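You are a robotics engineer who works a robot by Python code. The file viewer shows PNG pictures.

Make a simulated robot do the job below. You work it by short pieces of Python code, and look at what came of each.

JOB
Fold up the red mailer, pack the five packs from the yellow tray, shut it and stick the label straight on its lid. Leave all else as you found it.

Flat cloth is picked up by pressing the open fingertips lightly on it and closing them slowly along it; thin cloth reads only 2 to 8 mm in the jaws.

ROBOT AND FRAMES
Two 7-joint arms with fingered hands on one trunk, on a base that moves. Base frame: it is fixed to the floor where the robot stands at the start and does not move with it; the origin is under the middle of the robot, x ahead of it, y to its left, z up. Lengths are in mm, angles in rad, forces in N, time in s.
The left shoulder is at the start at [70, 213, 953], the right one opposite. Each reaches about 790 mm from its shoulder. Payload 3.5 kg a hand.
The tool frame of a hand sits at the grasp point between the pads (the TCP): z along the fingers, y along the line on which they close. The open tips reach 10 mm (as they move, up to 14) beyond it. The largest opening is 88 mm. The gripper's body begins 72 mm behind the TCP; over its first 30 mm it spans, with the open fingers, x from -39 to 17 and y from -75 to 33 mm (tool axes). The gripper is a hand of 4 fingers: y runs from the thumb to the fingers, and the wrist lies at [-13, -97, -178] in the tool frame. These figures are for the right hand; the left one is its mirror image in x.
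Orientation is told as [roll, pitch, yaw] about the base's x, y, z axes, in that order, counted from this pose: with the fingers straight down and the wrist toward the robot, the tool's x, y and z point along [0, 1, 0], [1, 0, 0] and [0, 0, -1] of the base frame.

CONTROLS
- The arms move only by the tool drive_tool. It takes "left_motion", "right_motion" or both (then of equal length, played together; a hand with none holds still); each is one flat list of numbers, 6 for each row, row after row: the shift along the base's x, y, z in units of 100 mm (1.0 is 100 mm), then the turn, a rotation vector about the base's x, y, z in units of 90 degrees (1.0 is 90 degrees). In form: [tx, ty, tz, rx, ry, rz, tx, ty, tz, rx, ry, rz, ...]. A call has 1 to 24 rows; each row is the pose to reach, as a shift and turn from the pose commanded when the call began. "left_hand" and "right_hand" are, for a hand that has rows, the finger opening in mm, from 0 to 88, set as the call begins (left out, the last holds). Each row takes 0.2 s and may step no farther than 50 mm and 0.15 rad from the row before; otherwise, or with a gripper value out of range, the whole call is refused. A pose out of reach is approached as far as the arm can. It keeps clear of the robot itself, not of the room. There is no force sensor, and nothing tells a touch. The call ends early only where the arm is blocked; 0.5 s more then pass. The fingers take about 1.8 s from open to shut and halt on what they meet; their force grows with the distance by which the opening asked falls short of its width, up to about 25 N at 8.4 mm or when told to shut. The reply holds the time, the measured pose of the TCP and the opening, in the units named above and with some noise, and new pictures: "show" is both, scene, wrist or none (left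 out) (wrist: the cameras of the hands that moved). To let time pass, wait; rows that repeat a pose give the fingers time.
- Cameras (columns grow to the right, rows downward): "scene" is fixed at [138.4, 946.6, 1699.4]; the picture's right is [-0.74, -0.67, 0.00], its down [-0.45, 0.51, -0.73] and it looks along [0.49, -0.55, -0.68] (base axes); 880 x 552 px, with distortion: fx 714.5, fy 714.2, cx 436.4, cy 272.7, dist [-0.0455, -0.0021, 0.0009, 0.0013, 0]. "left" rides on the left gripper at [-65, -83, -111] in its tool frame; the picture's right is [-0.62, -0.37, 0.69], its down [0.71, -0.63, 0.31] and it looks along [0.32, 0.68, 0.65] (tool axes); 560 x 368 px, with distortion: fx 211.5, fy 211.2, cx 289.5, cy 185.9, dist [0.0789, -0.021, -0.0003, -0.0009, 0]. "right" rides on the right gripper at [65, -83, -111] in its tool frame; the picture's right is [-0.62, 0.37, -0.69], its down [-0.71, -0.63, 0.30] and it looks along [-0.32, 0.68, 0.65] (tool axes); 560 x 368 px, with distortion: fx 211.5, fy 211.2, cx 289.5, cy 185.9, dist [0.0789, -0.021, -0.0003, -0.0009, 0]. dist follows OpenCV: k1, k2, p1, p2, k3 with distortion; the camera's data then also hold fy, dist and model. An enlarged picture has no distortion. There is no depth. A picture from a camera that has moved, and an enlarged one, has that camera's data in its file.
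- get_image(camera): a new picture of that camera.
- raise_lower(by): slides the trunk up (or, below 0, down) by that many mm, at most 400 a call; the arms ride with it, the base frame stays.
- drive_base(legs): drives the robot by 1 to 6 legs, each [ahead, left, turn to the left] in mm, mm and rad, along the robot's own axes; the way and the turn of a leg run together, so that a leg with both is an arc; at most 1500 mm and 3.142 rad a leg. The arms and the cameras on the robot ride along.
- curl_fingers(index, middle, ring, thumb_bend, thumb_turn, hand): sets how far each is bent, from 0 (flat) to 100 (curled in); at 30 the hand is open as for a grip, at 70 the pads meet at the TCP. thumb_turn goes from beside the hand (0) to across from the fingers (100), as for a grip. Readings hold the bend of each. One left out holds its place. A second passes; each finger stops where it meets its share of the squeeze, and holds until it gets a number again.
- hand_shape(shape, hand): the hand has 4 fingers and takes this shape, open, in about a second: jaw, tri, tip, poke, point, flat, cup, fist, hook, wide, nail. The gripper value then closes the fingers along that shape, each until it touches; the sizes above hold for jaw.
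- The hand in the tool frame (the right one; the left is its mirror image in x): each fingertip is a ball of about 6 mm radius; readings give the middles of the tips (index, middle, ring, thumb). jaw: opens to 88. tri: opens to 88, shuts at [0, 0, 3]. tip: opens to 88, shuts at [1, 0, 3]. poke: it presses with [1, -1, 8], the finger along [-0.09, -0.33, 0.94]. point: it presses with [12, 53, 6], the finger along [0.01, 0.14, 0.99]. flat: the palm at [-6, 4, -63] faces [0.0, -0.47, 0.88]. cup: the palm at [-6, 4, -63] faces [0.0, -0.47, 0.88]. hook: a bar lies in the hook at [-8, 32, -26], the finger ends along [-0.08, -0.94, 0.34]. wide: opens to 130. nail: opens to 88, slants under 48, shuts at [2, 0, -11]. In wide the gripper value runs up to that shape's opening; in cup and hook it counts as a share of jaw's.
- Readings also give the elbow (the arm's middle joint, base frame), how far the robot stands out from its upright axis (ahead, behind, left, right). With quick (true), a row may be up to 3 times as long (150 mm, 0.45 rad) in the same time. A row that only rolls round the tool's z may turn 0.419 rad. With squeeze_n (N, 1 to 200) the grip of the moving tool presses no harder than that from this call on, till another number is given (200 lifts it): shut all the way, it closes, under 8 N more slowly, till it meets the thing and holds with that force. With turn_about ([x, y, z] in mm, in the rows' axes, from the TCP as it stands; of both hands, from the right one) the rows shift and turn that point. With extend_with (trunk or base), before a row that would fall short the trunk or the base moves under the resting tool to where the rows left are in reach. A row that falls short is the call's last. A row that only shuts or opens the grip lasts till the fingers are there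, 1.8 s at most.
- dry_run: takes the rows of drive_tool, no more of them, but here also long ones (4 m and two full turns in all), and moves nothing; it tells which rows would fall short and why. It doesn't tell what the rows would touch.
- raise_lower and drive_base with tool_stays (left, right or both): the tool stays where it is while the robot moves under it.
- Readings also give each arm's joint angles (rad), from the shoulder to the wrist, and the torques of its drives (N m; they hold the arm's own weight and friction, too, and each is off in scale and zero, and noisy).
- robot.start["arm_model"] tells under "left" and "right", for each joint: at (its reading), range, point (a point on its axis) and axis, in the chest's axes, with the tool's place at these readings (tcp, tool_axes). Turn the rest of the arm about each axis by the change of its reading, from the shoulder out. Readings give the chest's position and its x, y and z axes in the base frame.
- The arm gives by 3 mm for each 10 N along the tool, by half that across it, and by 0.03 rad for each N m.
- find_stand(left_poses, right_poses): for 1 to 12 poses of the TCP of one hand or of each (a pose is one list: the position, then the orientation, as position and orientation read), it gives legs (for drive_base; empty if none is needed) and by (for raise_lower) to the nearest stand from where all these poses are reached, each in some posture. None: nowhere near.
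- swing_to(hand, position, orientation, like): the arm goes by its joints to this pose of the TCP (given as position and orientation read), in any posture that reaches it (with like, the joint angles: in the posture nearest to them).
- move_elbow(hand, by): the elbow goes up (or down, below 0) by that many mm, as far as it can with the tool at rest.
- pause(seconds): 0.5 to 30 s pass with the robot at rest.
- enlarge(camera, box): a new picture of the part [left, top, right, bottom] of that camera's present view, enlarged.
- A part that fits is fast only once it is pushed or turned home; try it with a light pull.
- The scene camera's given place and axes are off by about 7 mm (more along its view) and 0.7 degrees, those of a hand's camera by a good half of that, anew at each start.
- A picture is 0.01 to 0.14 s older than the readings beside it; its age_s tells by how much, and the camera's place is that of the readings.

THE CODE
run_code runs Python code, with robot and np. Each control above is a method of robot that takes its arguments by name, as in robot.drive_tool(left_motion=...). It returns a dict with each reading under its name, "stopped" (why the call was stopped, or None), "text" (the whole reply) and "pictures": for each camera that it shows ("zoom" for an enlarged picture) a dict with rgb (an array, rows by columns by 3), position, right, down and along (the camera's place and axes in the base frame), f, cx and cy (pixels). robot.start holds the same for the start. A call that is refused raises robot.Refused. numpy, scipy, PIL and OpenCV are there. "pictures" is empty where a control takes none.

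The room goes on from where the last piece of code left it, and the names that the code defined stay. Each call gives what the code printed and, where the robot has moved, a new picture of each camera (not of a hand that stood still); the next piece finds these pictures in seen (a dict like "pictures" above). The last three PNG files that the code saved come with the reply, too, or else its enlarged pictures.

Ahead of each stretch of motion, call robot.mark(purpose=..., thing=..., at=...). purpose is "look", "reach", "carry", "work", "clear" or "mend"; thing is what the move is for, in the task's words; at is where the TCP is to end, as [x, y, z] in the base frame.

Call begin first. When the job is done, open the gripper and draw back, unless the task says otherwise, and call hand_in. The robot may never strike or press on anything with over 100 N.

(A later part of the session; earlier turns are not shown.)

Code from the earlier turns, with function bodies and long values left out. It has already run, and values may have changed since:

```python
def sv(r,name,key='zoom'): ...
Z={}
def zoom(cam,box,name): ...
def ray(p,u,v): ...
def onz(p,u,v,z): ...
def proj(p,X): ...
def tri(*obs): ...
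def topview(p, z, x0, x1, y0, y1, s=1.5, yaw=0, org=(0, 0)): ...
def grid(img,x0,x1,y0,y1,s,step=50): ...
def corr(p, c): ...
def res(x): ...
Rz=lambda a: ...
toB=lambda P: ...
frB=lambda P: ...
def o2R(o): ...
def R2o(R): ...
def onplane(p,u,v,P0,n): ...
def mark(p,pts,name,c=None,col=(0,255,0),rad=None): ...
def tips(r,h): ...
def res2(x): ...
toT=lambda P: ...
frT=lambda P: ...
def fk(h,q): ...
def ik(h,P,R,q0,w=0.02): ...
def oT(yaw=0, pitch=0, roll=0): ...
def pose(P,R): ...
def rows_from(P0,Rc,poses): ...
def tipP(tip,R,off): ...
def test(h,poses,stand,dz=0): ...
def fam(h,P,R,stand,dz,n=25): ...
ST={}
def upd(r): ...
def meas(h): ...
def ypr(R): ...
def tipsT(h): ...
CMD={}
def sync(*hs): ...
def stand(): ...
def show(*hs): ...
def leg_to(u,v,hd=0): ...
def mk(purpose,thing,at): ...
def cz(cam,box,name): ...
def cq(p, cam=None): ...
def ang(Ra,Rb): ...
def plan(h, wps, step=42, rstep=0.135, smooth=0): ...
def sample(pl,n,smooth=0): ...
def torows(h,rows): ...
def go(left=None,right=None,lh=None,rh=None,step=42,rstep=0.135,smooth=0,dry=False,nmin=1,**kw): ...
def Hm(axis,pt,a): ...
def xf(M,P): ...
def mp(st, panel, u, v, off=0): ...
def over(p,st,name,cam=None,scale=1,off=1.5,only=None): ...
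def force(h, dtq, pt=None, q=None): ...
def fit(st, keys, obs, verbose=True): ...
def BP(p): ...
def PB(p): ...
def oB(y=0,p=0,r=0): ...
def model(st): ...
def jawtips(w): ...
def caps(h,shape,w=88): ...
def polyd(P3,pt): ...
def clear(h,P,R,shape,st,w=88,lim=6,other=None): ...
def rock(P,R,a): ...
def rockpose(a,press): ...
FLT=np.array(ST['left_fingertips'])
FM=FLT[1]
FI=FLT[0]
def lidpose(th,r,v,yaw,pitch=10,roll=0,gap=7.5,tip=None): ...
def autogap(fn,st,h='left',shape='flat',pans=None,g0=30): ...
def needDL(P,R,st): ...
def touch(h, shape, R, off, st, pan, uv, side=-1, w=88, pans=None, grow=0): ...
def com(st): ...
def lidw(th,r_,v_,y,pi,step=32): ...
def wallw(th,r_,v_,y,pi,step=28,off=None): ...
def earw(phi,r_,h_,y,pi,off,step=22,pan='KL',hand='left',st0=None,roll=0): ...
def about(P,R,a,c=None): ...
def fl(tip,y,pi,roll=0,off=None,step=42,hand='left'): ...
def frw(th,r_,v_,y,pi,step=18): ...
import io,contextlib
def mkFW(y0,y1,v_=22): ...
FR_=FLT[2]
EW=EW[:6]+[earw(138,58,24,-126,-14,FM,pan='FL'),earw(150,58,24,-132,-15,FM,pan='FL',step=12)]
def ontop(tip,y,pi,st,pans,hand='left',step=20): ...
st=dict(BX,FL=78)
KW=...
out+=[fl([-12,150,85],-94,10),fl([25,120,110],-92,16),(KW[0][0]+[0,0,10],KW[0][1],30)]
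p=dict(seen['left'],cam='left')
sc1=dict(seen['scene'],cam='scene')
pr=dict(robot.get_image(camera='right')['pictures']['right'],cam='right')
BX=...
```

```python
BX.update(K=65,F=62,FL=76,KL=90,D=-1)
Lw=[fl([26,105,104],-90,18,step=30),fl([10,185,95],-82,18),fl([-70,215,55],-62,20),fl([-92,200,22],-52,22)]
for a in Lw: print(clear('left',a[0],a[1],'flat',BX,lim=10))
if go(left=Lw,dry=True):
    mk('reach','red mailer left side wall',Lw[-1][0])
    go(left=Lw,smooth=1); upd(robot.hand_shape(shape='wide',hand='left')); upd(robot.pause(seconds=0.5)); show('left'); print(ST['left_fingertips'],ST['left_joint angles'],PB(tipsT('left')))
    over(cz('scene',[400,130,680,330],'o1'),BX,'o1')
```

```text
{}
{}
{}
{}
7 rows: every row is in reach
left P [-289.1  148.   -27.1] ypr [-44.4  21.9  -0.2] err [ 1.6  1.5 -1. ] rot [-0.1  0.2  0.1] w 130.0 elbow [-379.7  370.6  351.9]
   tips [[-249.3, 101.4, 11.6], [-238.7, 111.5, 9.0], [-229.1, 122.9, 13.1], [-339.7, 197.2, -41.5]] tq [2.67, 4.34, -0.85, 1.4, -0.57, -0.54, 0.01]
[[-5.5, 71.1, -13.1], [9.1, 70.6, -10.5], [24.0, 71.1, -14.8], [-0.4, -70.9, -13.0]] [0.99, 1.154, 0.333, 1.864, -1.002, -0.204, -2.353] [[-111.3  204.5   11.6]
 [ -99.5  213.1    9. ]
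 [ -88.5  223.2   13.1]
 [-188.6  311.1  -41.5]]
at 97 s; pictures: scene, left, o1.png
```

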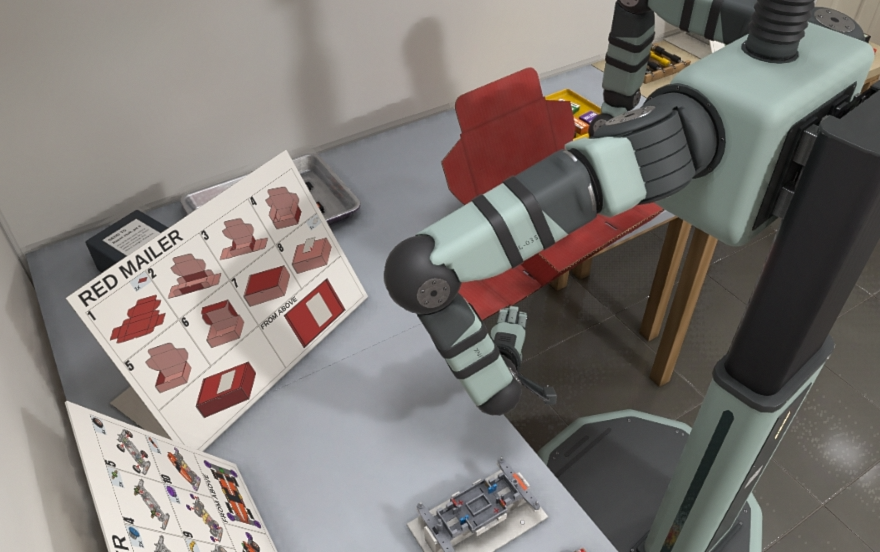

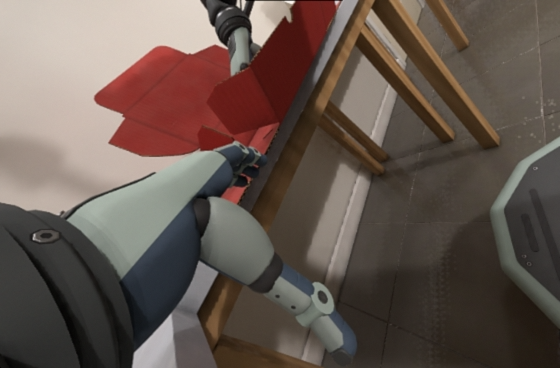

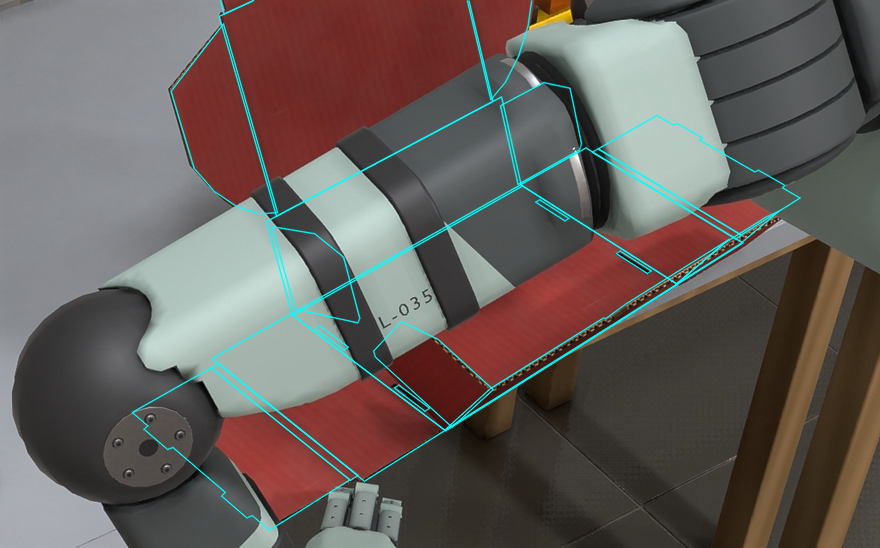

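```python
def jawtips(w):
    y=w/2+6; zf=np.interp(w,[0,40,88,130],[3,5,3,-10.5]); zt=np.interp(w,[0,40,88,130],[3,5,1.1,-13])
    return np.array([[-5,y,zf-np.interp(w,[88,130],[0.5,2.5])],[8.7,y,zf],[23,y,zf-3.7],[0,-y,zt]])
def sidew(th,u_,r_,y,pi,w=130,hand='left',step=18,S_=0,I_=0,pan='O',verbose=True):
    n='L' if hand=='left' else 'R'; sg=1 if hand=='left' else -1
    R=oB(y*sg,pi); st=dict(BX); st['O'+n]=th; st['S'+n]=S_; st['I'+n]=I_
    if th>55: st['F'+n]=max(st.get('F'+n,0),th)
    off=jawtips(w)[1]*[sg,1,1]
    P,b=touch(hand,'jaw',R,off,st,pan+n,(u_,sg*((119.3 if pan=='O' else 200.5)+r_)),w=w,pans=('O'+n,'S'+n,'I'+n) if (pan=='O' and S_+I_==0) else (pan+n,))
    oh='right' if hand=='left' else 'left'
    if verbose: print(th,S_+I_,b[1],round(b[0],1),clear(hand,P,R,'jaw',st,w=w,other=(*meas(oh),oh,'jaw',ST[oh+'_gripper_width'])),PB(P+R@off),'thumb',PB(P+R@jawtips(w)[3]))
    return (P,R,step)
SW=[sidew(0,-56,42,-42,28),sidew(15,-53,46,-46,28),sidew(30,-46,52,-56,26),sidew(50,-32,57,-70,23),sidew(70,-14,60,-82,20),sidew(87,2,62,-90,18)]
pre=[(SW[0][0]+Rz(np.radians(BX['yaw']))@[-40,22,-6],SW[0][1]),(SW[0][0]+[0,0,-6],SW[0][1],25)]
for a in pre: print(clear('left',a[0],a[1],'jaw',BX,w=130,lim=10))
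go(left=pre+SW,dry=True)
```

```text
0 0 ring 20.0 {'middle/OL': 1, 'ring/OL': 0, 'ring/SL': 0, 'ring/IL': 1} [-56.  161.3 -17.7] thumb [-155.9  239.5  -82.1]
15 0 middle 14.6 {'index/OL': 2, 'middle/OL': 0, 'middle/SL': 3, 'ring/SL': 5, 'middle/IL': 5, 'ring/IL': 3} [-53.  167.5   0.1] thumb [-147.2  252.5  -64.4]
30 0 index 12.8 {'index/OL': 0, 'middle/OL': 5, 'index/SL': 4, 'middle/IL': 6} [-46.  170.7  17.2] thumb [-125.2  272.6  -42.8]
50 0 index 11.9 {'index/OL': 0, 'middle/OL': 4} [-32.  165.   38.3] thumb [-85.2 285.8 -14.8]
70 0 index 9.3 {'index/OL': 0, 'middle/OL': 2, 'ring/OL': 4} [-14.  148.6  55.5] thumb [-41.3 280.3   9.3]
87 0 middle 7.5 {'index/OL': 1, 'middle/OL': 0, 'ring/OL': 1, 'index/SL': 6, 'ring/SL': 5} [  2.  130.   63.8] thumb [ -6.7 265.9  22.3]
{}
{'middle/OL': 6, 'ring/OL': 6, 'ring/SL': 5, 'ring/IL': 6}
13 rows: every row is in reach
at 97 s; pictures: scene
```

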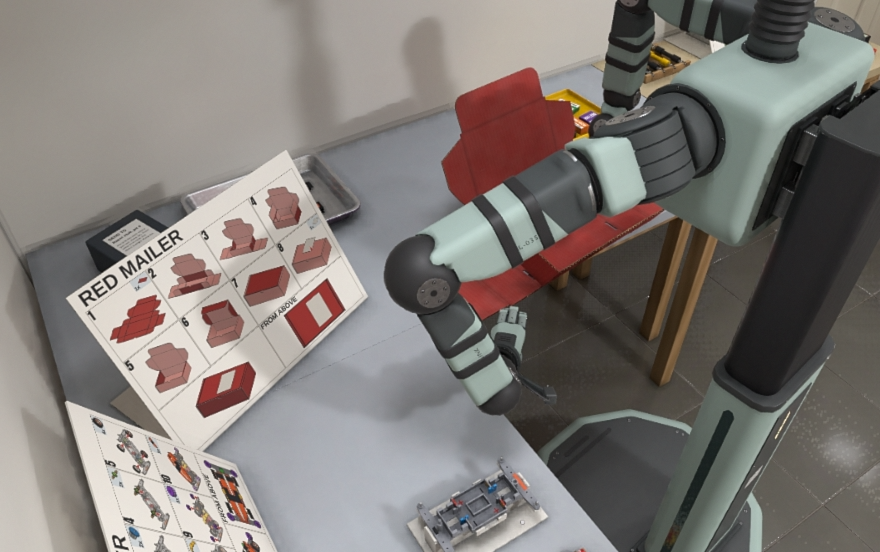

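```python
mk('work','red mailer left side wall',SW[-1][0])
go(left=pre+SW[1:]); show(); print(ST['left_joint angles'])
B2=dict(BX,OL=87,FL=87)
over(cz('scene',[400,130,680,330],'o1'),B2,'o1'); over(dict(robot.get_image(camera='right')['pictures']['right'],cam='right'),B2,'o2',None,1.6)
```

```text
left P [-144.1  106.4   30.8] ypr [-82.4  18.3  -0.2] err [ 0.2  1.5 -1.1] rot [-0.4  0.2  0.2] w 128.9 elbow [-262.9  338.5  431.2]
   tips [[-141.8, 43.2, 63.2], [-126.1, 43.0, 65.3], [-111.9, 47.2, 67.1], [-153.9, 177.1, 20.8]] tq [9.1, -0.9, 3.94, 0.12, -0.86, -0.53, 0.1]
right P [ -95.  -112.5   13.2] ypr [95.1  0.9 -0.4] err [1.6 4.6 7.8] rot [ 0.6 -0.3 -0.3] w 67.7 elbow [ -81.  -231.2  470.8]
   tips [[-104.0, -72.0, 10.7], [-89.4, -70.7, 10.5], [-76.3, -69.0, 14.2], [-90.9, -153.3, 11.0]] tq [7.12, -0.84, -2.51, 0.97, 1.55, -0.79, 0.04]
[1.634, 0.853, 0.368, 1.761, -0.305, -0.538, -2.217]
at 100 s; pictures: scene, left, o1.png, o2.png
```

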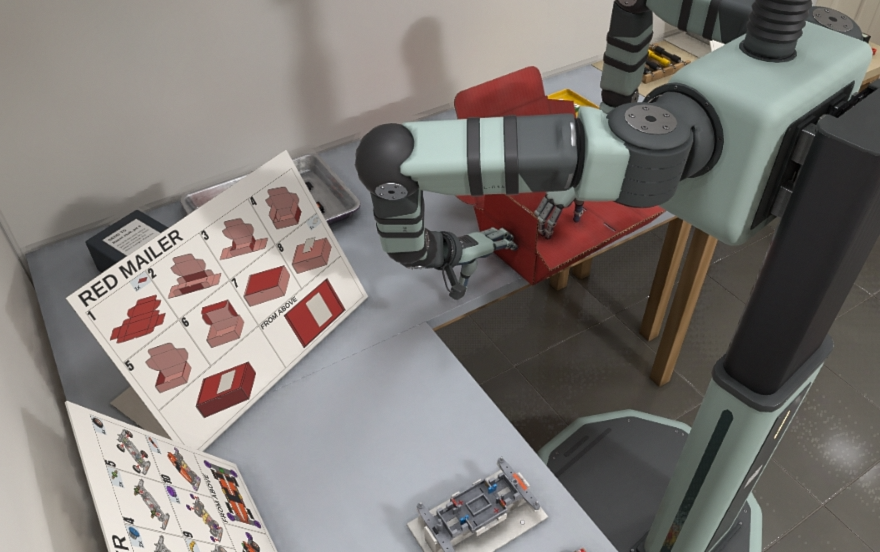

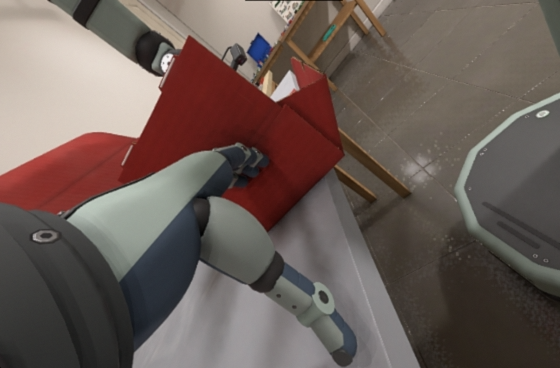

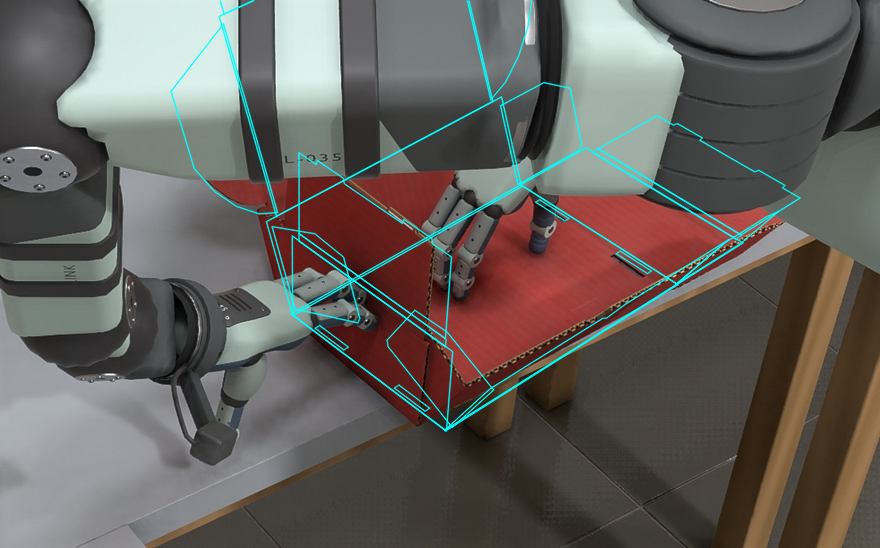

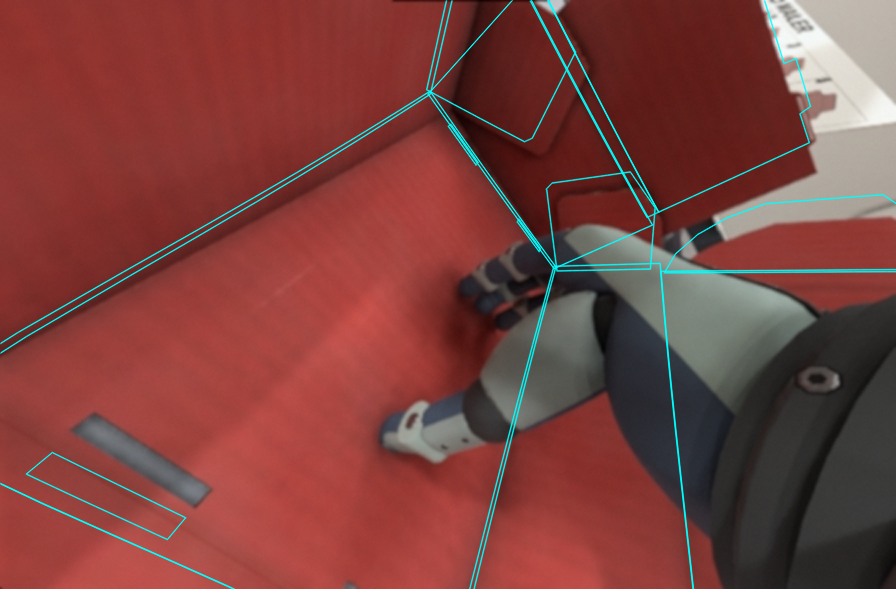

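```python
s=Z['o1']; p=dict(seen['left'],cam='left'); pr=dict(robot.get_image(camera='right')['pictures']['right'],cam='right')
B2=fit(dict(BX,OL=90,FL=88,KL=92,SL=0,IL=0),['u','v','yaw','OL','IL','F','FL','K','roll'],[(s,'base',(-40.5,-114.3),(627,265)),(s,'OL',(-77.5,119.3,-1.5),(420,426)),(s,'IL',(-70.5,271,0),(434,240)),(s,'F',(-149.3,119,0),(465,385)),(s,'D',(152,119,0),(257,218)),
 (p,'IL',(-70.5,271,-1.5),(191,36)),(p,'OL',(-77.5,119.3,-1.5),(343,155)),(p,'OL',(-77.5,194,-1.5),(283,103)),(p,'F',(-149.3,119,0),(325,73)),
 (pr,'base',(-40.5,-114.3),(142/1.6,460/1.6)),(pr,'IL',(71,271),(816/1.6,172/1.6)),(pr,'FL',(-132,189.5),(589/1.6,70/1.6)),(pr,'FL',(-83,188),(541/1.6,155/1.6)),(pr,'base',(-78,119.3),(447/1.6,115/1.6))])
over(s,B2,'o1'); over(pr,B2,'o2',None,1.6); over(p,B2,'o3',None,1.6,off=-1.5)
```

```text
{'u': -105.0, 'v': -82.5, 'yaw': 4.0, 'F': 60.8, 'K': 70.4, 'D': -1, 'DL': 10.9, 'roll': -0.3, 'KL': 92, 'T': 0.0, 'tilt': 0, 'FL': 86.2, 'OL': 96.4, 'SL': 0, 'IL': -11.9} 
res mm [[-0.4, -1.0], [-1.2, -0.1], [-0.1, 3.6], [-0.7, 1.2], [1.7, -4.7], [-0.1, -0.8], [3.3, -0.1], [2.5, -0.8], [1.9, 2.3], [1.2, 3.1], [2.3, 1.7], [-0.1, 1.4], [1.0, -0.3], [1.0, -3.9]]
at 100 s; pictures: o1.png, o2.png, o3.png
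```

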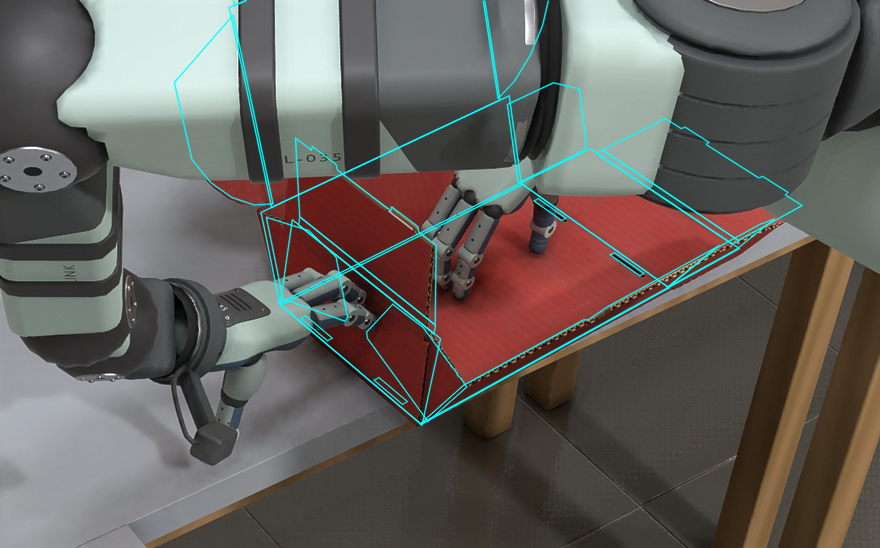

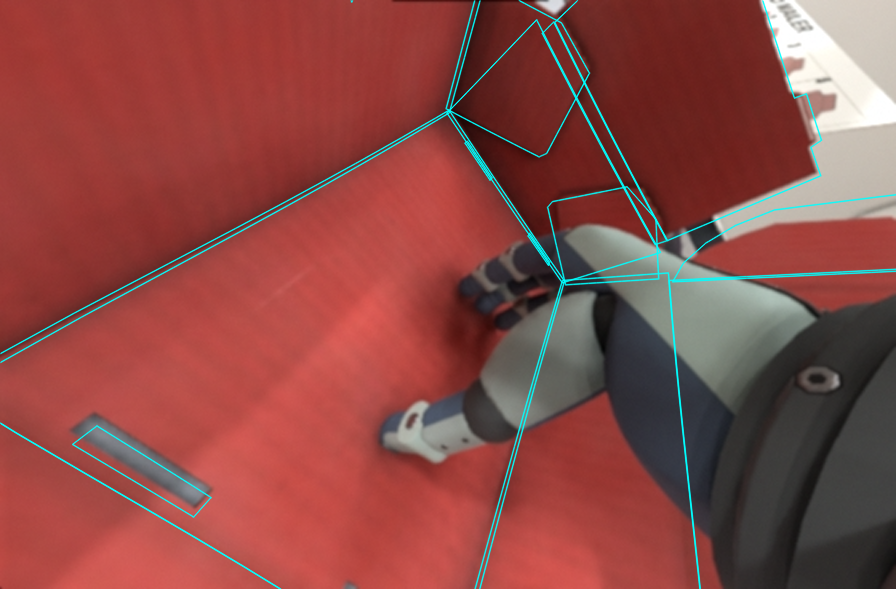

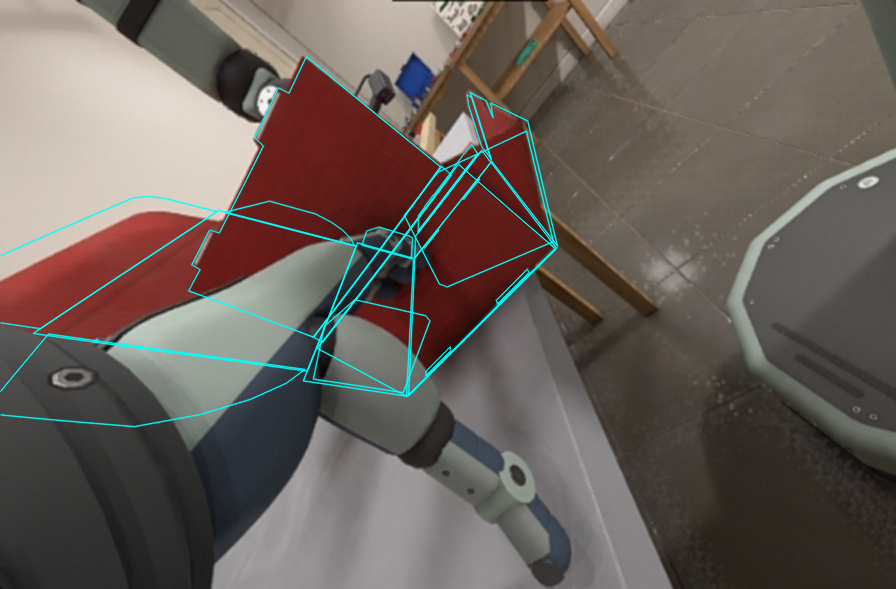

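```python
BX.update(u=-105,v=-82.5,yaw=4.0,OL=90,FL=90,KL=91,F=61,K=65,SL=0,IL=0,roll=0)
RW=[sidew(89,2,70,-90,18,w=124,step=8),sidew(90,2,3,-90,19,w=112,S_=5,I_=5,pan='I'),sidew(90,2,11,-90,20,w=98,S_=14,I_=14,pan='I'),sidew(90,2,21,-90,21,w=83,S_=24,I_=24,pan='I'),sidew(90,2,33,-90,23,w=68,S_=34,I_=34,pan='I'),sidew(90,2,45,-90,24,w=54,S_=43,I_=43,pan='I')]
ws=[130,124,112,98,83,68,54]
def timed(h,wps,ws,rate=9.8):
    out=[];P0=CMD[h][0]
    for (P,R,_),a,b in zip(wps,ws,ws[1:]):
        out.append((P,R,max(1e-3,np.linalg.norm(P-P0))/(abs(a-b)/rate))); P0=P
    return out
RW2=timed('left',RW,ws)
if go(left=RW2,dry=True):
    mk('work','red mailer left inner wall',RW[-1][0])
    go(left=RW2,lh=54); show(); print(ST['left_fingertips'],PB(tipsT('left')))
    B2=dict(BX,SL=43,IL=43,F=68,K=70)
    over(cz('scene',[430,170,630,310],'o1'),B2,'o1'); over(dict(robot.get_image(camera='right')['pictures']['right'],cam='right'),B2,'o2',None,1.6)
```

```text
89 0 middle 7.5 {'index/OL': 1, 'middle/OL': 0, 'ring/OL': 1, 'index/SL': 1, 'middle/SL': 1, 'ring/SL': 1, 'index/IL': 5, 'ring/IL': 4} [  2.  128.   72.2] thumb [ -6.7 258.1  32.4]
90 10 middle 7.5 {'middle/OL': 6, 'index/SL': 2, 'middle/SL': 1, 'ring/SL': 4, 'index/IL': 1, 'middle/IL': 0, 'ring/IL': 2} [  2.  125.6  87.7] thumb [ -6.7 243.5  49.5]
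90 28 middle 7.5 {'index/IL': 1, 'middle/IL': 0, 'ring/IL': 3} [  2.  119.1  96.5] thumb [ -6.7 223.1  60.8]
90 48 middle 7.5 {'index/IL': 0, 'middle/IL': 0, 'ring/IL': 3} [  2.  105.9 102.5] thumb [ -6.7 195.2  70.1]
90 68 middle 7.5 {'index/IL': 0, 'middle/IL': 0, 'ring/IL': 4} [  2.   87.6 101.6] thumb [ -6.7 161.7  71.4]
90 86 middle 7.5 {'thumb/OL': 4, 'index/IL': 0, 'middle/IL': 0, 'ring/IL': 3} [ 2.  70.2 92.2] thumb [ -6.7 130.7  65.9]
8 rows: every row is in reach
left P [-119.3   21.    84.1] ypr [-85.8  24.4  -0.2] err [-0.5  2.1  1.2] rot [-0.4  0.1  0.1] w 52.0 elbow [-229.1  314.9  442.6]
   tips [[-121.6, -8.1, 93.8], [-107.4, -7.5, 94.3], [-93.9, -7.4, 97.7], [-121.1, 51.6, 67.8]] tq [8.55, -1.18, 4.2, 0.52, -0.75, -0.3, 0.0]
right P [ -95.7 -112.1   12.5] ypr [95.3  1.  -0.3] err [0.9 5.1 7.1] rot [ 0.8 -0.2 -0.1] w 69.3 elbow [ -80.9 -233.4  466.8]
   tips [[-104.7, -71.6, 10.1], [-90.7, -71.4, 10.0], [-77.1, -68.5, 13.6], [-92.3, -155.1, 9.9]] tq [8.25, -1.53, -2.38, 0.59, 1.71, -0.62, 0.09]
[[-4.4, 30.2, 3.1], [9.8, 30.8, 2.8], [23.3, 33.1, 0.0], [0.5, -34.7, 2.2]] [[-11.4  75.4  93.8]
 [  2.8  75.   94.3]
 [ 16.3  74.1  97.7]
 [ -6.7 134.9  67.8]]
at 103 s; pictures: scene, left, o1.png, o2.png
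```

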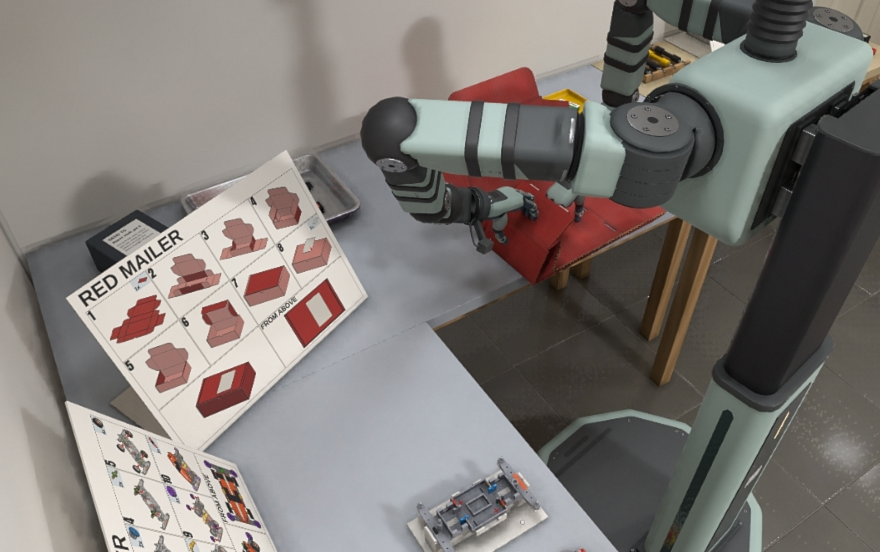

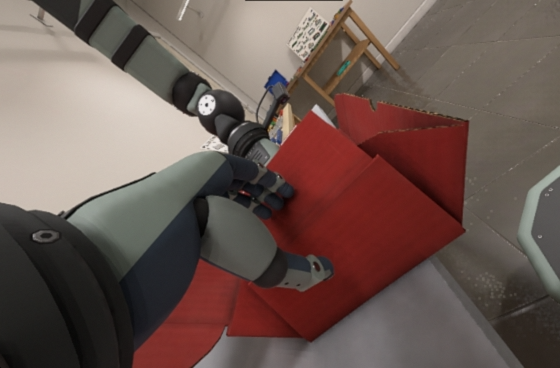

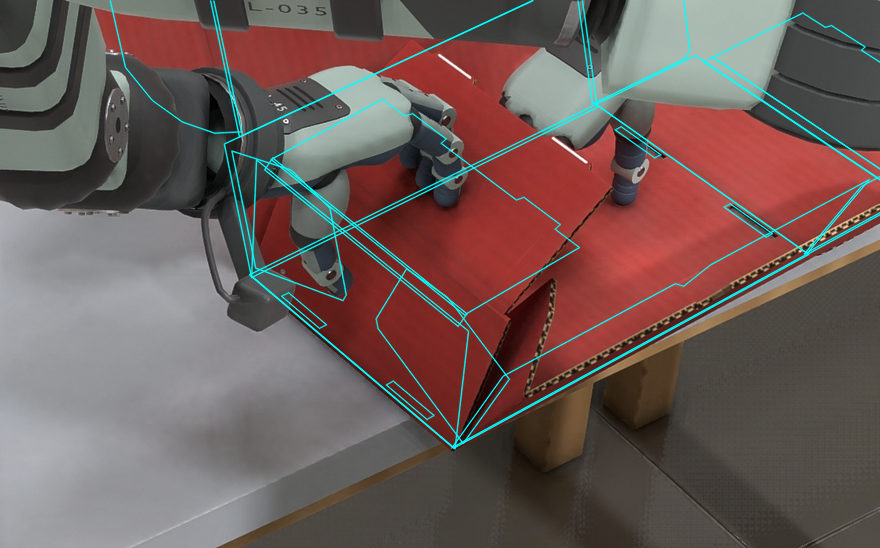

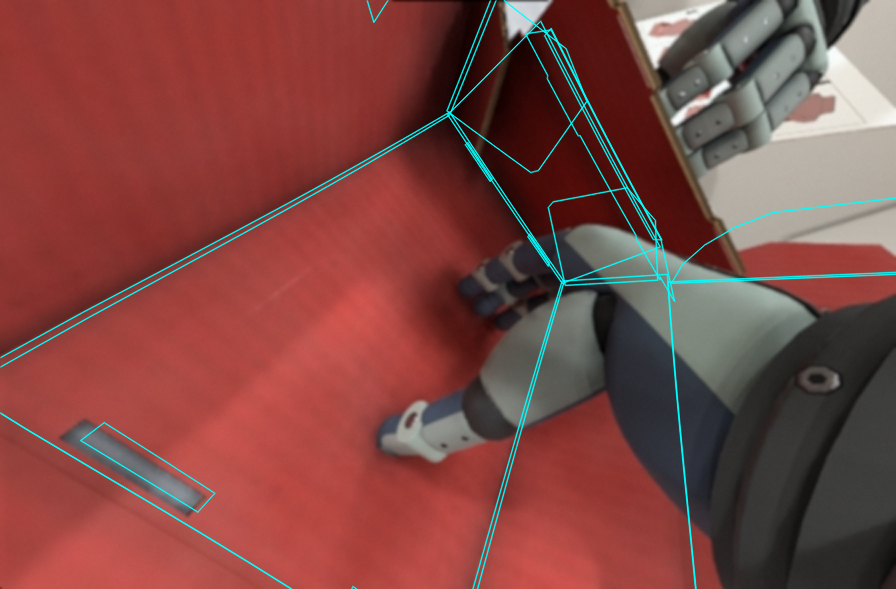

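```python
s=Z['o1']; p=dict(seen['left'],cam='left'); pr=dict(robot.get_image(camera='right')['pictures']['right'],cam='right'); sc1=dict(seen['scene'],cam='scene')
B2=fit(dict(BX,OL=112,SL=18,IL=18,FL=120,F=57,K=60),['u','v','yaw','OL','SL','IL','F','FL','K'],[(s,'base',(-40.5,-114.3),(748,219)),(s,'OL',(-77.5,119.3,-1.5),(454,448)),(s,'IL',(-70.5,271,0),(611,189)),(s,'IL',(71,271,-1.5),(417,39)),(s,'OL',(-77.5,194,0),(509,319)),(s,'F',(-149.3,119,0),(528,396)),(s,'FL',(-132,189.5,0),(553,281)),
 (p,'IL',(-70.5,271,-1.5),(310,111)),(p,'OL',(-77.5,119.3,-1.5),(464,232)),(p,'OL',(78,119.3,-1.5),(311,341)),(p,'OL',(-77.5,194,-1.5),(378,155)),(p,'F',(-149.3,119,0),(468,121)),(p,'K',(152,119,0),(226,334)),
 (pr,'base',(-40.5,-114.3),(130/1.6,468/1.6))])
over(s,B2,'o1'); over(p,B2,'o3',None,1.6,off=-1.5)
```

```text
{'u': -106.5, 'v': -85.2, 'yaw': 3.7, 'F': 58.5, 'K': 66.6, 'D': -1, 'DL': 10.9, 'roll': 0, 'KL': 91, 'T': 0.0, 'tilt': 0, 'FL': 142.0, 'OL': 108.1, 'SL': 35.2, 'IL': 6.4} 
res mm [[3.2, 0.6], [0.6, 0.7], [1.7, 0.2], [-1.6, 1.1], [-0.2, -0.7], [-1.5, 1.5], [1.0, -2.1], [0.1, -1.3], [1.5, -1.4], [-2.9, 2.6], [-0.5, -0.5], [-0.0, 0.9], [-2.5, -0.7], [0.7, 1.3]]
at 103 s; pictures: o1.png, o3.png
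```

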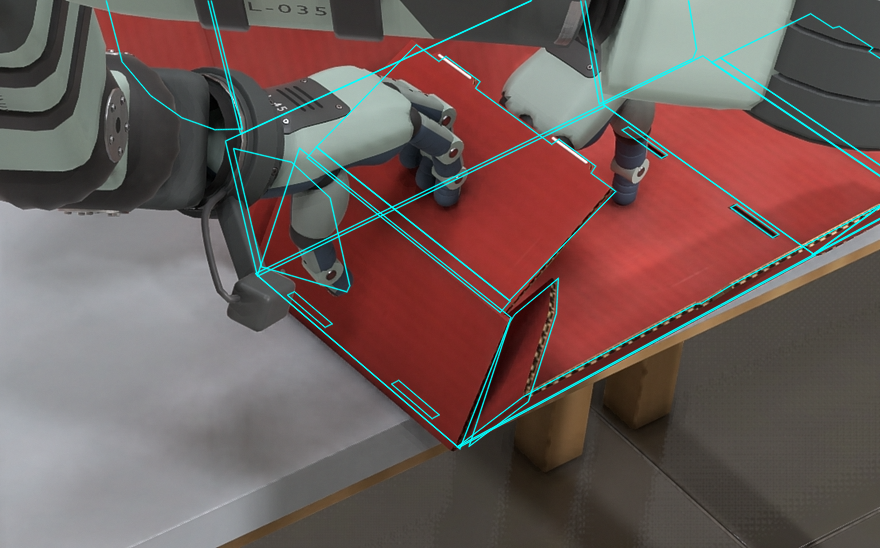

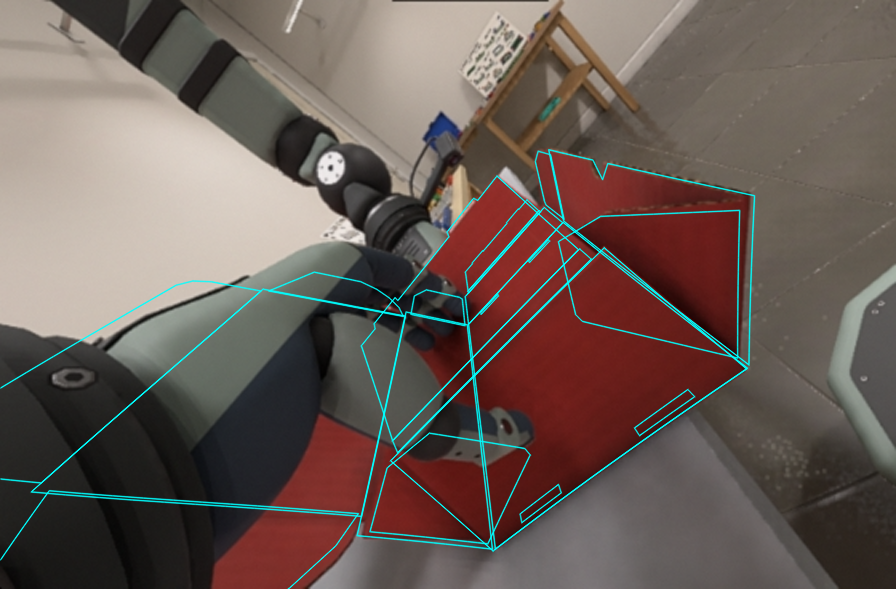

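```python
BX.update(u=-106.5,v=-85,yaw=3.7,F=58,K=60,FL=85,KL=91,OL=60,SL=22,IL=12)
def jw(tip,y,pi,w,hand='left',step=42,k=1,roll=0):
    sg=1 if hand=='left' else -1; R=oB(y,pi,roll); return (tipP(BP(tip),R,jawtips(w)[k]*[sg,1,1]),R,step)
rel=[jw([2,100,99],-90,23,54,step=20),jw([2,135,96],-90,20,54,step=28),jw([2,178,92],-90,16,54,step=32)]
RHl=oB(-50,0.3); PHl=BP([2,32,12.9])
Lw=[jw([0,185,150],-84,8,70),jw([0,150,178],-72,2,70),(BP([0,60,172]),oB(-56)),(BP([2,34,120]),RHl),(PHl+[0,0,8],RHl),(PHl-[0,0,7.5],RHl,5)]
Rt=oB(48,8); Pt=tipP(BP([-140,-178,24]),Rt,FLT[2]*[-1,1,1])
Rw=[(BP([8,-40,60]),oB(88),25),(BP([-10,-130,105]),oB(80,2)),(BP([-110,-215,85]),oB(60,6)),(Pt+[0,0,20],Rt),(Pt,Rt)]
def checkpath(h,wps,shape,w,st,lim=5,n=14,other=None):
    for i,(P,R) in enumerate(sample(plan(h,wps),n)):
        c=clear(h,P,R,shape,st,w=w,lim=lim,other=other)
        if c: print(h,i,PB(P),c)
sv_=CMD['left']; CMD['left']=rel[-1][:2]; checkpath('left',Lw,'jaw',70,BX); 
for (a,b) in zip(sample(plan('left',Lw),14),sample(plan('right',Rw),14)):
    c={k:v for k,v in clear('left',*a,'jaw',BX,w=70,other=(*b,'right','jaw',70)).items() if 'other' in k}
    if c: print(c)
CMD['left']=sv_; checkpath('right',Rw,'jaw',70,BX)
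go(left=rel+Lw,dry=True); go(right=Rw,dry=True)
```

```text
left 11 [ 2.  32.  14.8] {'index/base': 2, 'middle/base': 1, 'thumb/base': 2, 'index/table': 5, 'middle/table': 4}
left 12 [ 2.  32.  10.1] {'index/base': -3, 'middle/base': -3, 'ring/base': 0, 'thumb/base': -2, 'index/table': 0, 'middle/table': 0, 'ring/table': 3, 'thumb/table': 1}
left 13 [ 2.  32.   5.4] {'index/base': -6, 'middle/base': -6, 'ring/base': -4, 'thumb/base': -6, 'index/table': -4, 'middle/table': -5, 'ring/table': -1, 'thumb/table': -4}
18 rows: every row is in reach
12 rows: every row is in reach
at 103 s; pictures: scene
```

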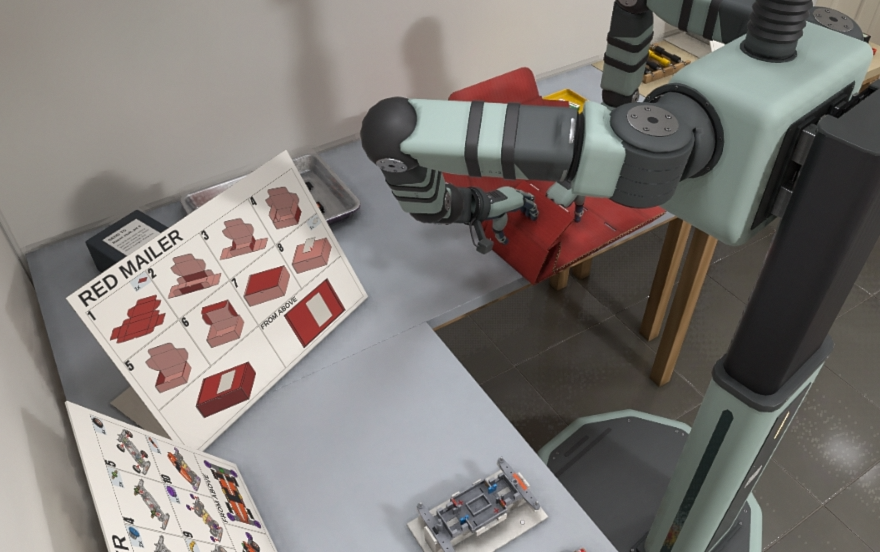

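```python
mk('mend','red mailer left side wall',rel[-1][0])
go(left=rel); show('left')
over(cz('scene',[400,150,640,320],'o1'),BX,'o1'); over(dict(robot.get_image(camera='right')['pictures']['right'],cam='right'),BX,'o2',None,1.6)
```

```text
left P [-128.3  124.5   85.7] ypr [-86.1  16.3   0. ] err [-1.5 -0.5 -1.4] rot [-0.3 -0.   0.2] w 53.2 elbow [-266.3  339.7  476.6]
   tips [[-130.6, 91.9, 92.0], [-116.6, 92.1, 92.2], [-102.9, 94.4, 95.0], [-130.1, 156.3, 74.7]] tq [8.99, -2.12, 3.85, -0.74, -0.61, -0.58, 0.07]
at 105 s; pictures: scene, left, o1.png, o2.png
```

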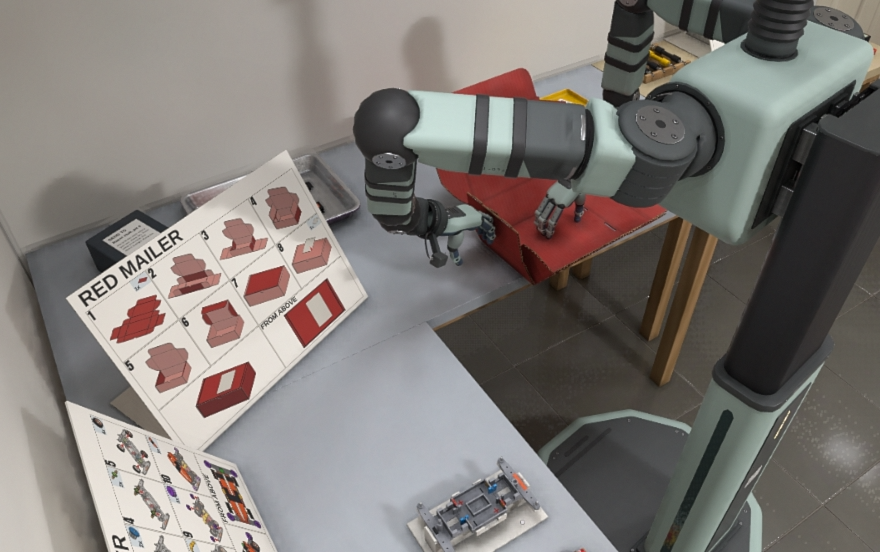

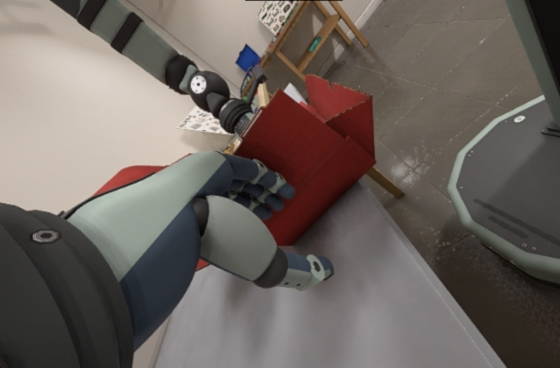

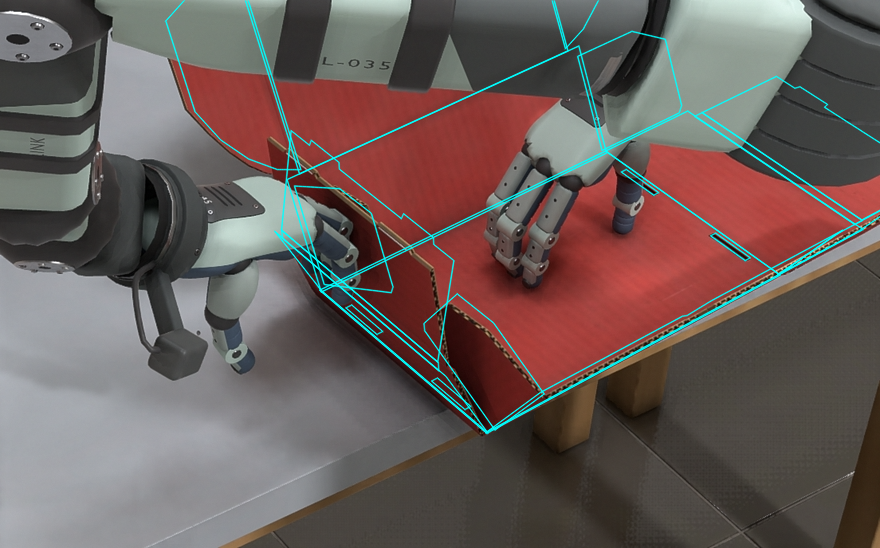

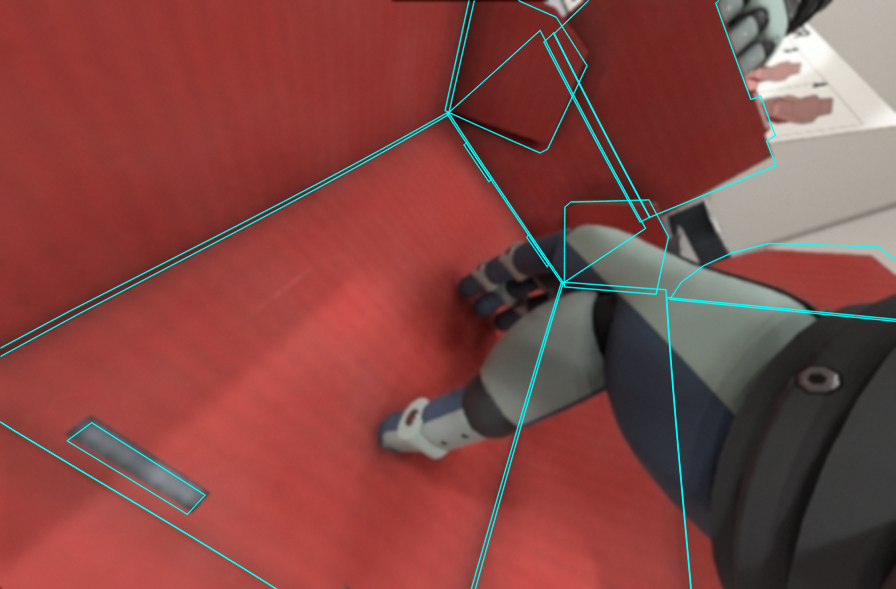

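```python
BX.update(F=56,K=57,FL=78,OL=60,SL=18,IL=8)
Lw[0]=jw([0,194,140],-84,8,70); Lw[1]=jw([0,165,180],-74,2,70)
checkpath('left',Lw[:-1],'jaw',70,BX)
mk('reach','red mailer right front ear',Pt)
go(left=Lw,right=Rw,lh=70); upd(robot.hand_shape(shape='flat',hand='right')); show(); print(ST['right_joint angles'])
over(cz('scene',[430,150,690,330],'o1'),BX,'o1'); over(dict(robot.get_image(camera='left')['pictures']['left'],cam='left'),BX,'o3',None,1.6)
```

```text
left P [-105.3  -54.6   13.1] ypr [-46.1   1.    0.1] err [ 1.2 -1.7  7.7] rot [-0.4 -0.5  0.2] w 69.6 elbow [-147.7  194.9  431.3]
   tips [[-79.8, -87.3, 10.9], [-72.0, -76.3, 10.8], [-60.4, -68.2, 13.9], [-135.1, -24.4, 9.3]] tq [6.7, -0.21, -0.07, -0.86, 0.43, -0.04, -0.13]
right P [-307.6 -315.5   -9.8] ypr [51.5  8.3  0.3] err [-2.3  1.1 -2.2] rot [ 0.4  0.  -0.1] w 80.5 elbow [-248.8 -565.7  313.5]
   tips [[-268.0, -250.3, 20.7], [-248.2, -256.0, 15.6], [-241.0, -275.3, 14.9], [-316.7, -261.4, 33.1]] tq [2.58, 5.25, -1.8, 3.06, -0.5, -0.49, 0.17]
[0.714, 1.082, 0.295, 2.215, -1.267, 0.202, -2.716]
at 109 s; pictures: scene, right, left, o1.png, o3.png
```

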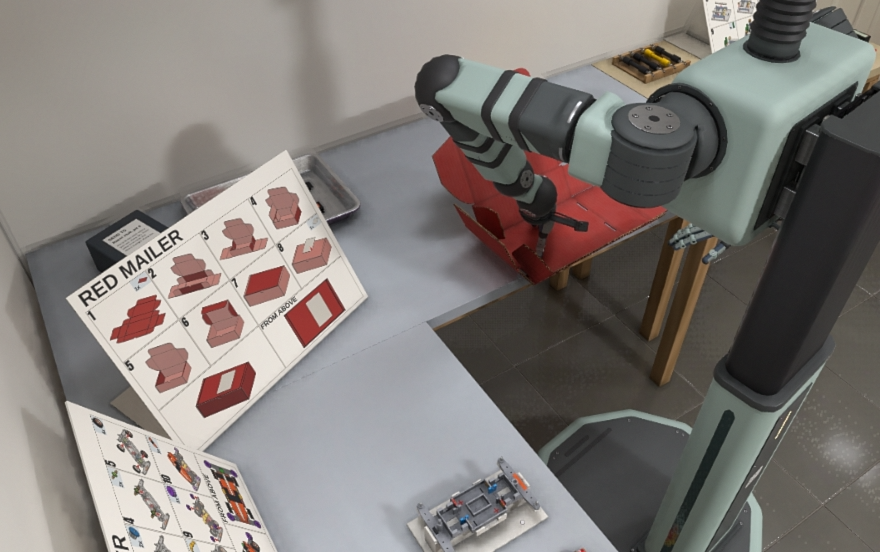

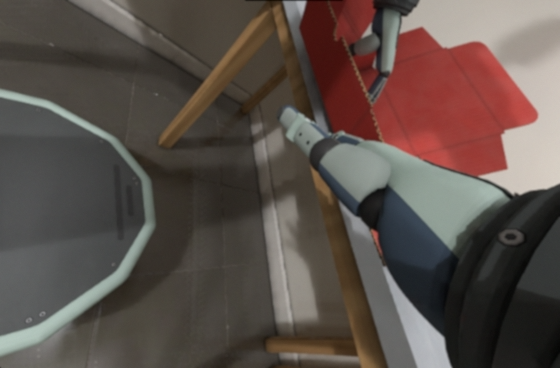

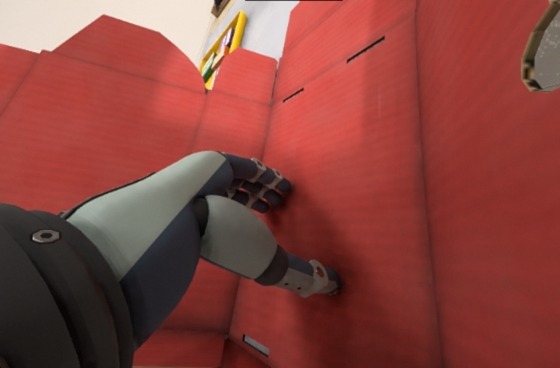

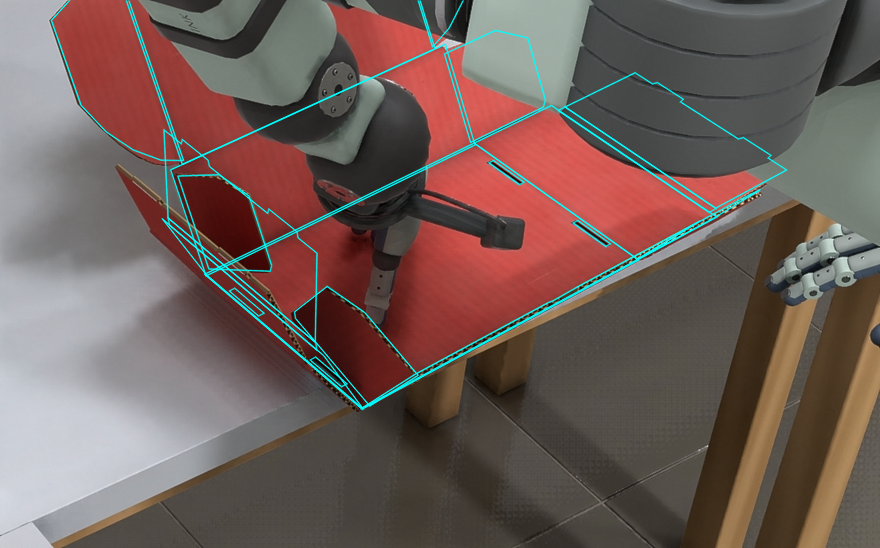

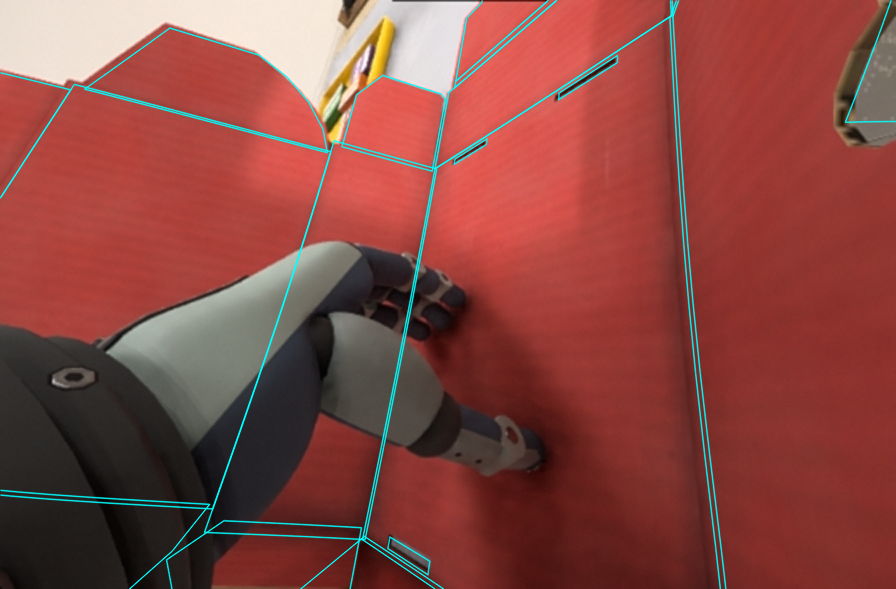

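```python
BX.update(OL=46,SL=16,IL=6,FR=0,KR=-2)
def er(phi,r_,h_,y,pi,off,pan,step=22): return earw(phi,r_,h_,-y,pi,off,step=step,pan=pan,hand='right')
EW=[er(0,58,32,-48,6,FR_,'FR'),er(25,58,32,-54,3,FR_,'FR'),er(50,58,30,-64,0,FM,'FR'),er(75,58,28,-82,-4,FM,'FR'),er(100,58,26,-102,-8,FM,'FR'),er(122,58,24,-118,-12,FM,'FR'),er(142,58,23,-128,-14,FM,'FR'),er(160,58,22,-136,-15,FM,'FR',12)]
out=[er(130,58,24,-124,-12,FM,'FR'),er(100,58,26,-112,-6,FM,'FR',28),er(68,60,30,-104,0,FM,'FR',32)]
R=oB(106,2); Pk=tipP(mp(BX,'KR',78+42,-116-56,-26),R,FI*[-1,1,1])
out+=[fl([10,-195,50],104,2,hand='right'),(Pk+Rz(np.radians(BX['yaw']))@[-30,-42,8],R),(Pk+Rz(np.radians(BX['yaw']))@[0,-30,0],R),(Pk,R,25)]
sv_=CMD['right']; CMD['right']=out[2][:2]; checkpath('right',out[3:],'flat',88,dict(BX,FR=85),lim=6,n=20); CMD['right']=sv_
print(clear('right',*EW[-1][:2],'flat',dict(BX,FR=160),other=(*meas('left'),'left','jaw',70)))
if go(right=EW+out,dry=True):
    mk('work','red mailer right front ear',EW[-1][0])
    go(right=EW)
    mk('reach','red mailer right back ear',Pk)
    go(right=out); show()
    over(cz('scene',[430,130,690,310],'o1'),dict(BX,FR=85),'o1'); over(dict(robot.get_image(camera='right')['pictures']['right'],cam='right'),dict(BX,FR=85),'o2',None,1.6)
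```

```text
0 ring 7.5 {'ring/FR': 0} [-102.1 -174.    24.6]
25 ring 7.5 {'middle/FR': 3, 'ring/FR': 0} [ -81.2 -171.7   38.7]
50 middle 7.5 {'middle/FR': 0, 'ring/FR': 3} [ -61.9 -159.    49.3]
75 middle 7.5 {'middle/FR': 0, 'ring/FR': 4} [ -48.8 -138.3   55.8]
100 middle 7.5 {'middle/FR': 0} [ -44.1 -113.3   56.5]
122 middle 7.5 {'middle/FR': 0} [-47.3 -91.6  51.9]
142 middle 7.5 {'middle/FR': 0} [-56.4 -74.9  44.6]
160 middle 7.5 {'index/FR': 3, 'middle/FR': 0} [-68.  -64.1  35.6]
130 middle 7.5 {'middle/FR': 0} [-50.6 -84.5  49.7]
100 middle 7.5 {'middle/FR': 0, 'ring/FR': 2} [ -44.1 -113.3   56.5]
68 ring 11.0 {'middle/FR': 3, 'ring/FR': 0} [ -52.1 -148.7   56. ]
right 10 [  90.2 -285.9   14.7] {'ring/KR': 6}
right 11 [ 103.2 -286.4   11.6] {'ring/KR': 5}
right 12 [ 116.2 -287.     8.5] {'middle/KR': 4}
{'index/FR': 3, 'middle/FR': 0}
27 rows: every row is in reach
left P [-105.4  -55.2   11.4] ypr [-46.    1.2   0.2] err [ 1.2 -2.2  6. ] rot [-0.5 -0.8  0.3] w 67.7 elbow [-150.7  192.4  433.6]
   tips [[-79.8, -87.9, 9.3], [-70.2, -78.4, 8.2], [-60.4, -68.6, 12.5], [-135.0, -24.6, 8.7]] tq [5.68, 0.06, -0.78, -0.36, 0.68, -0.51, -0.09]
right P [  63.6 -319.3   -1. ] ypr [109.5   1.9   0. ] err [-1.4  0.5  0.9] rot [-0.  -0.  -0.2] w 0.0 elbow [ -86.7 -427.6  390.5]
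   tips [[27.4, -247.0, 22.4], [43.2, -232.6, 17.4], [63.1, -233.8, 22.4], [16.4, -287.9, 40.4]] tq [15.62, -0.15, 1.6, -3.38, -0.7, -0.05, 0.07]
at 116 s; pictures: scene, right, o1.png, o2.png
```

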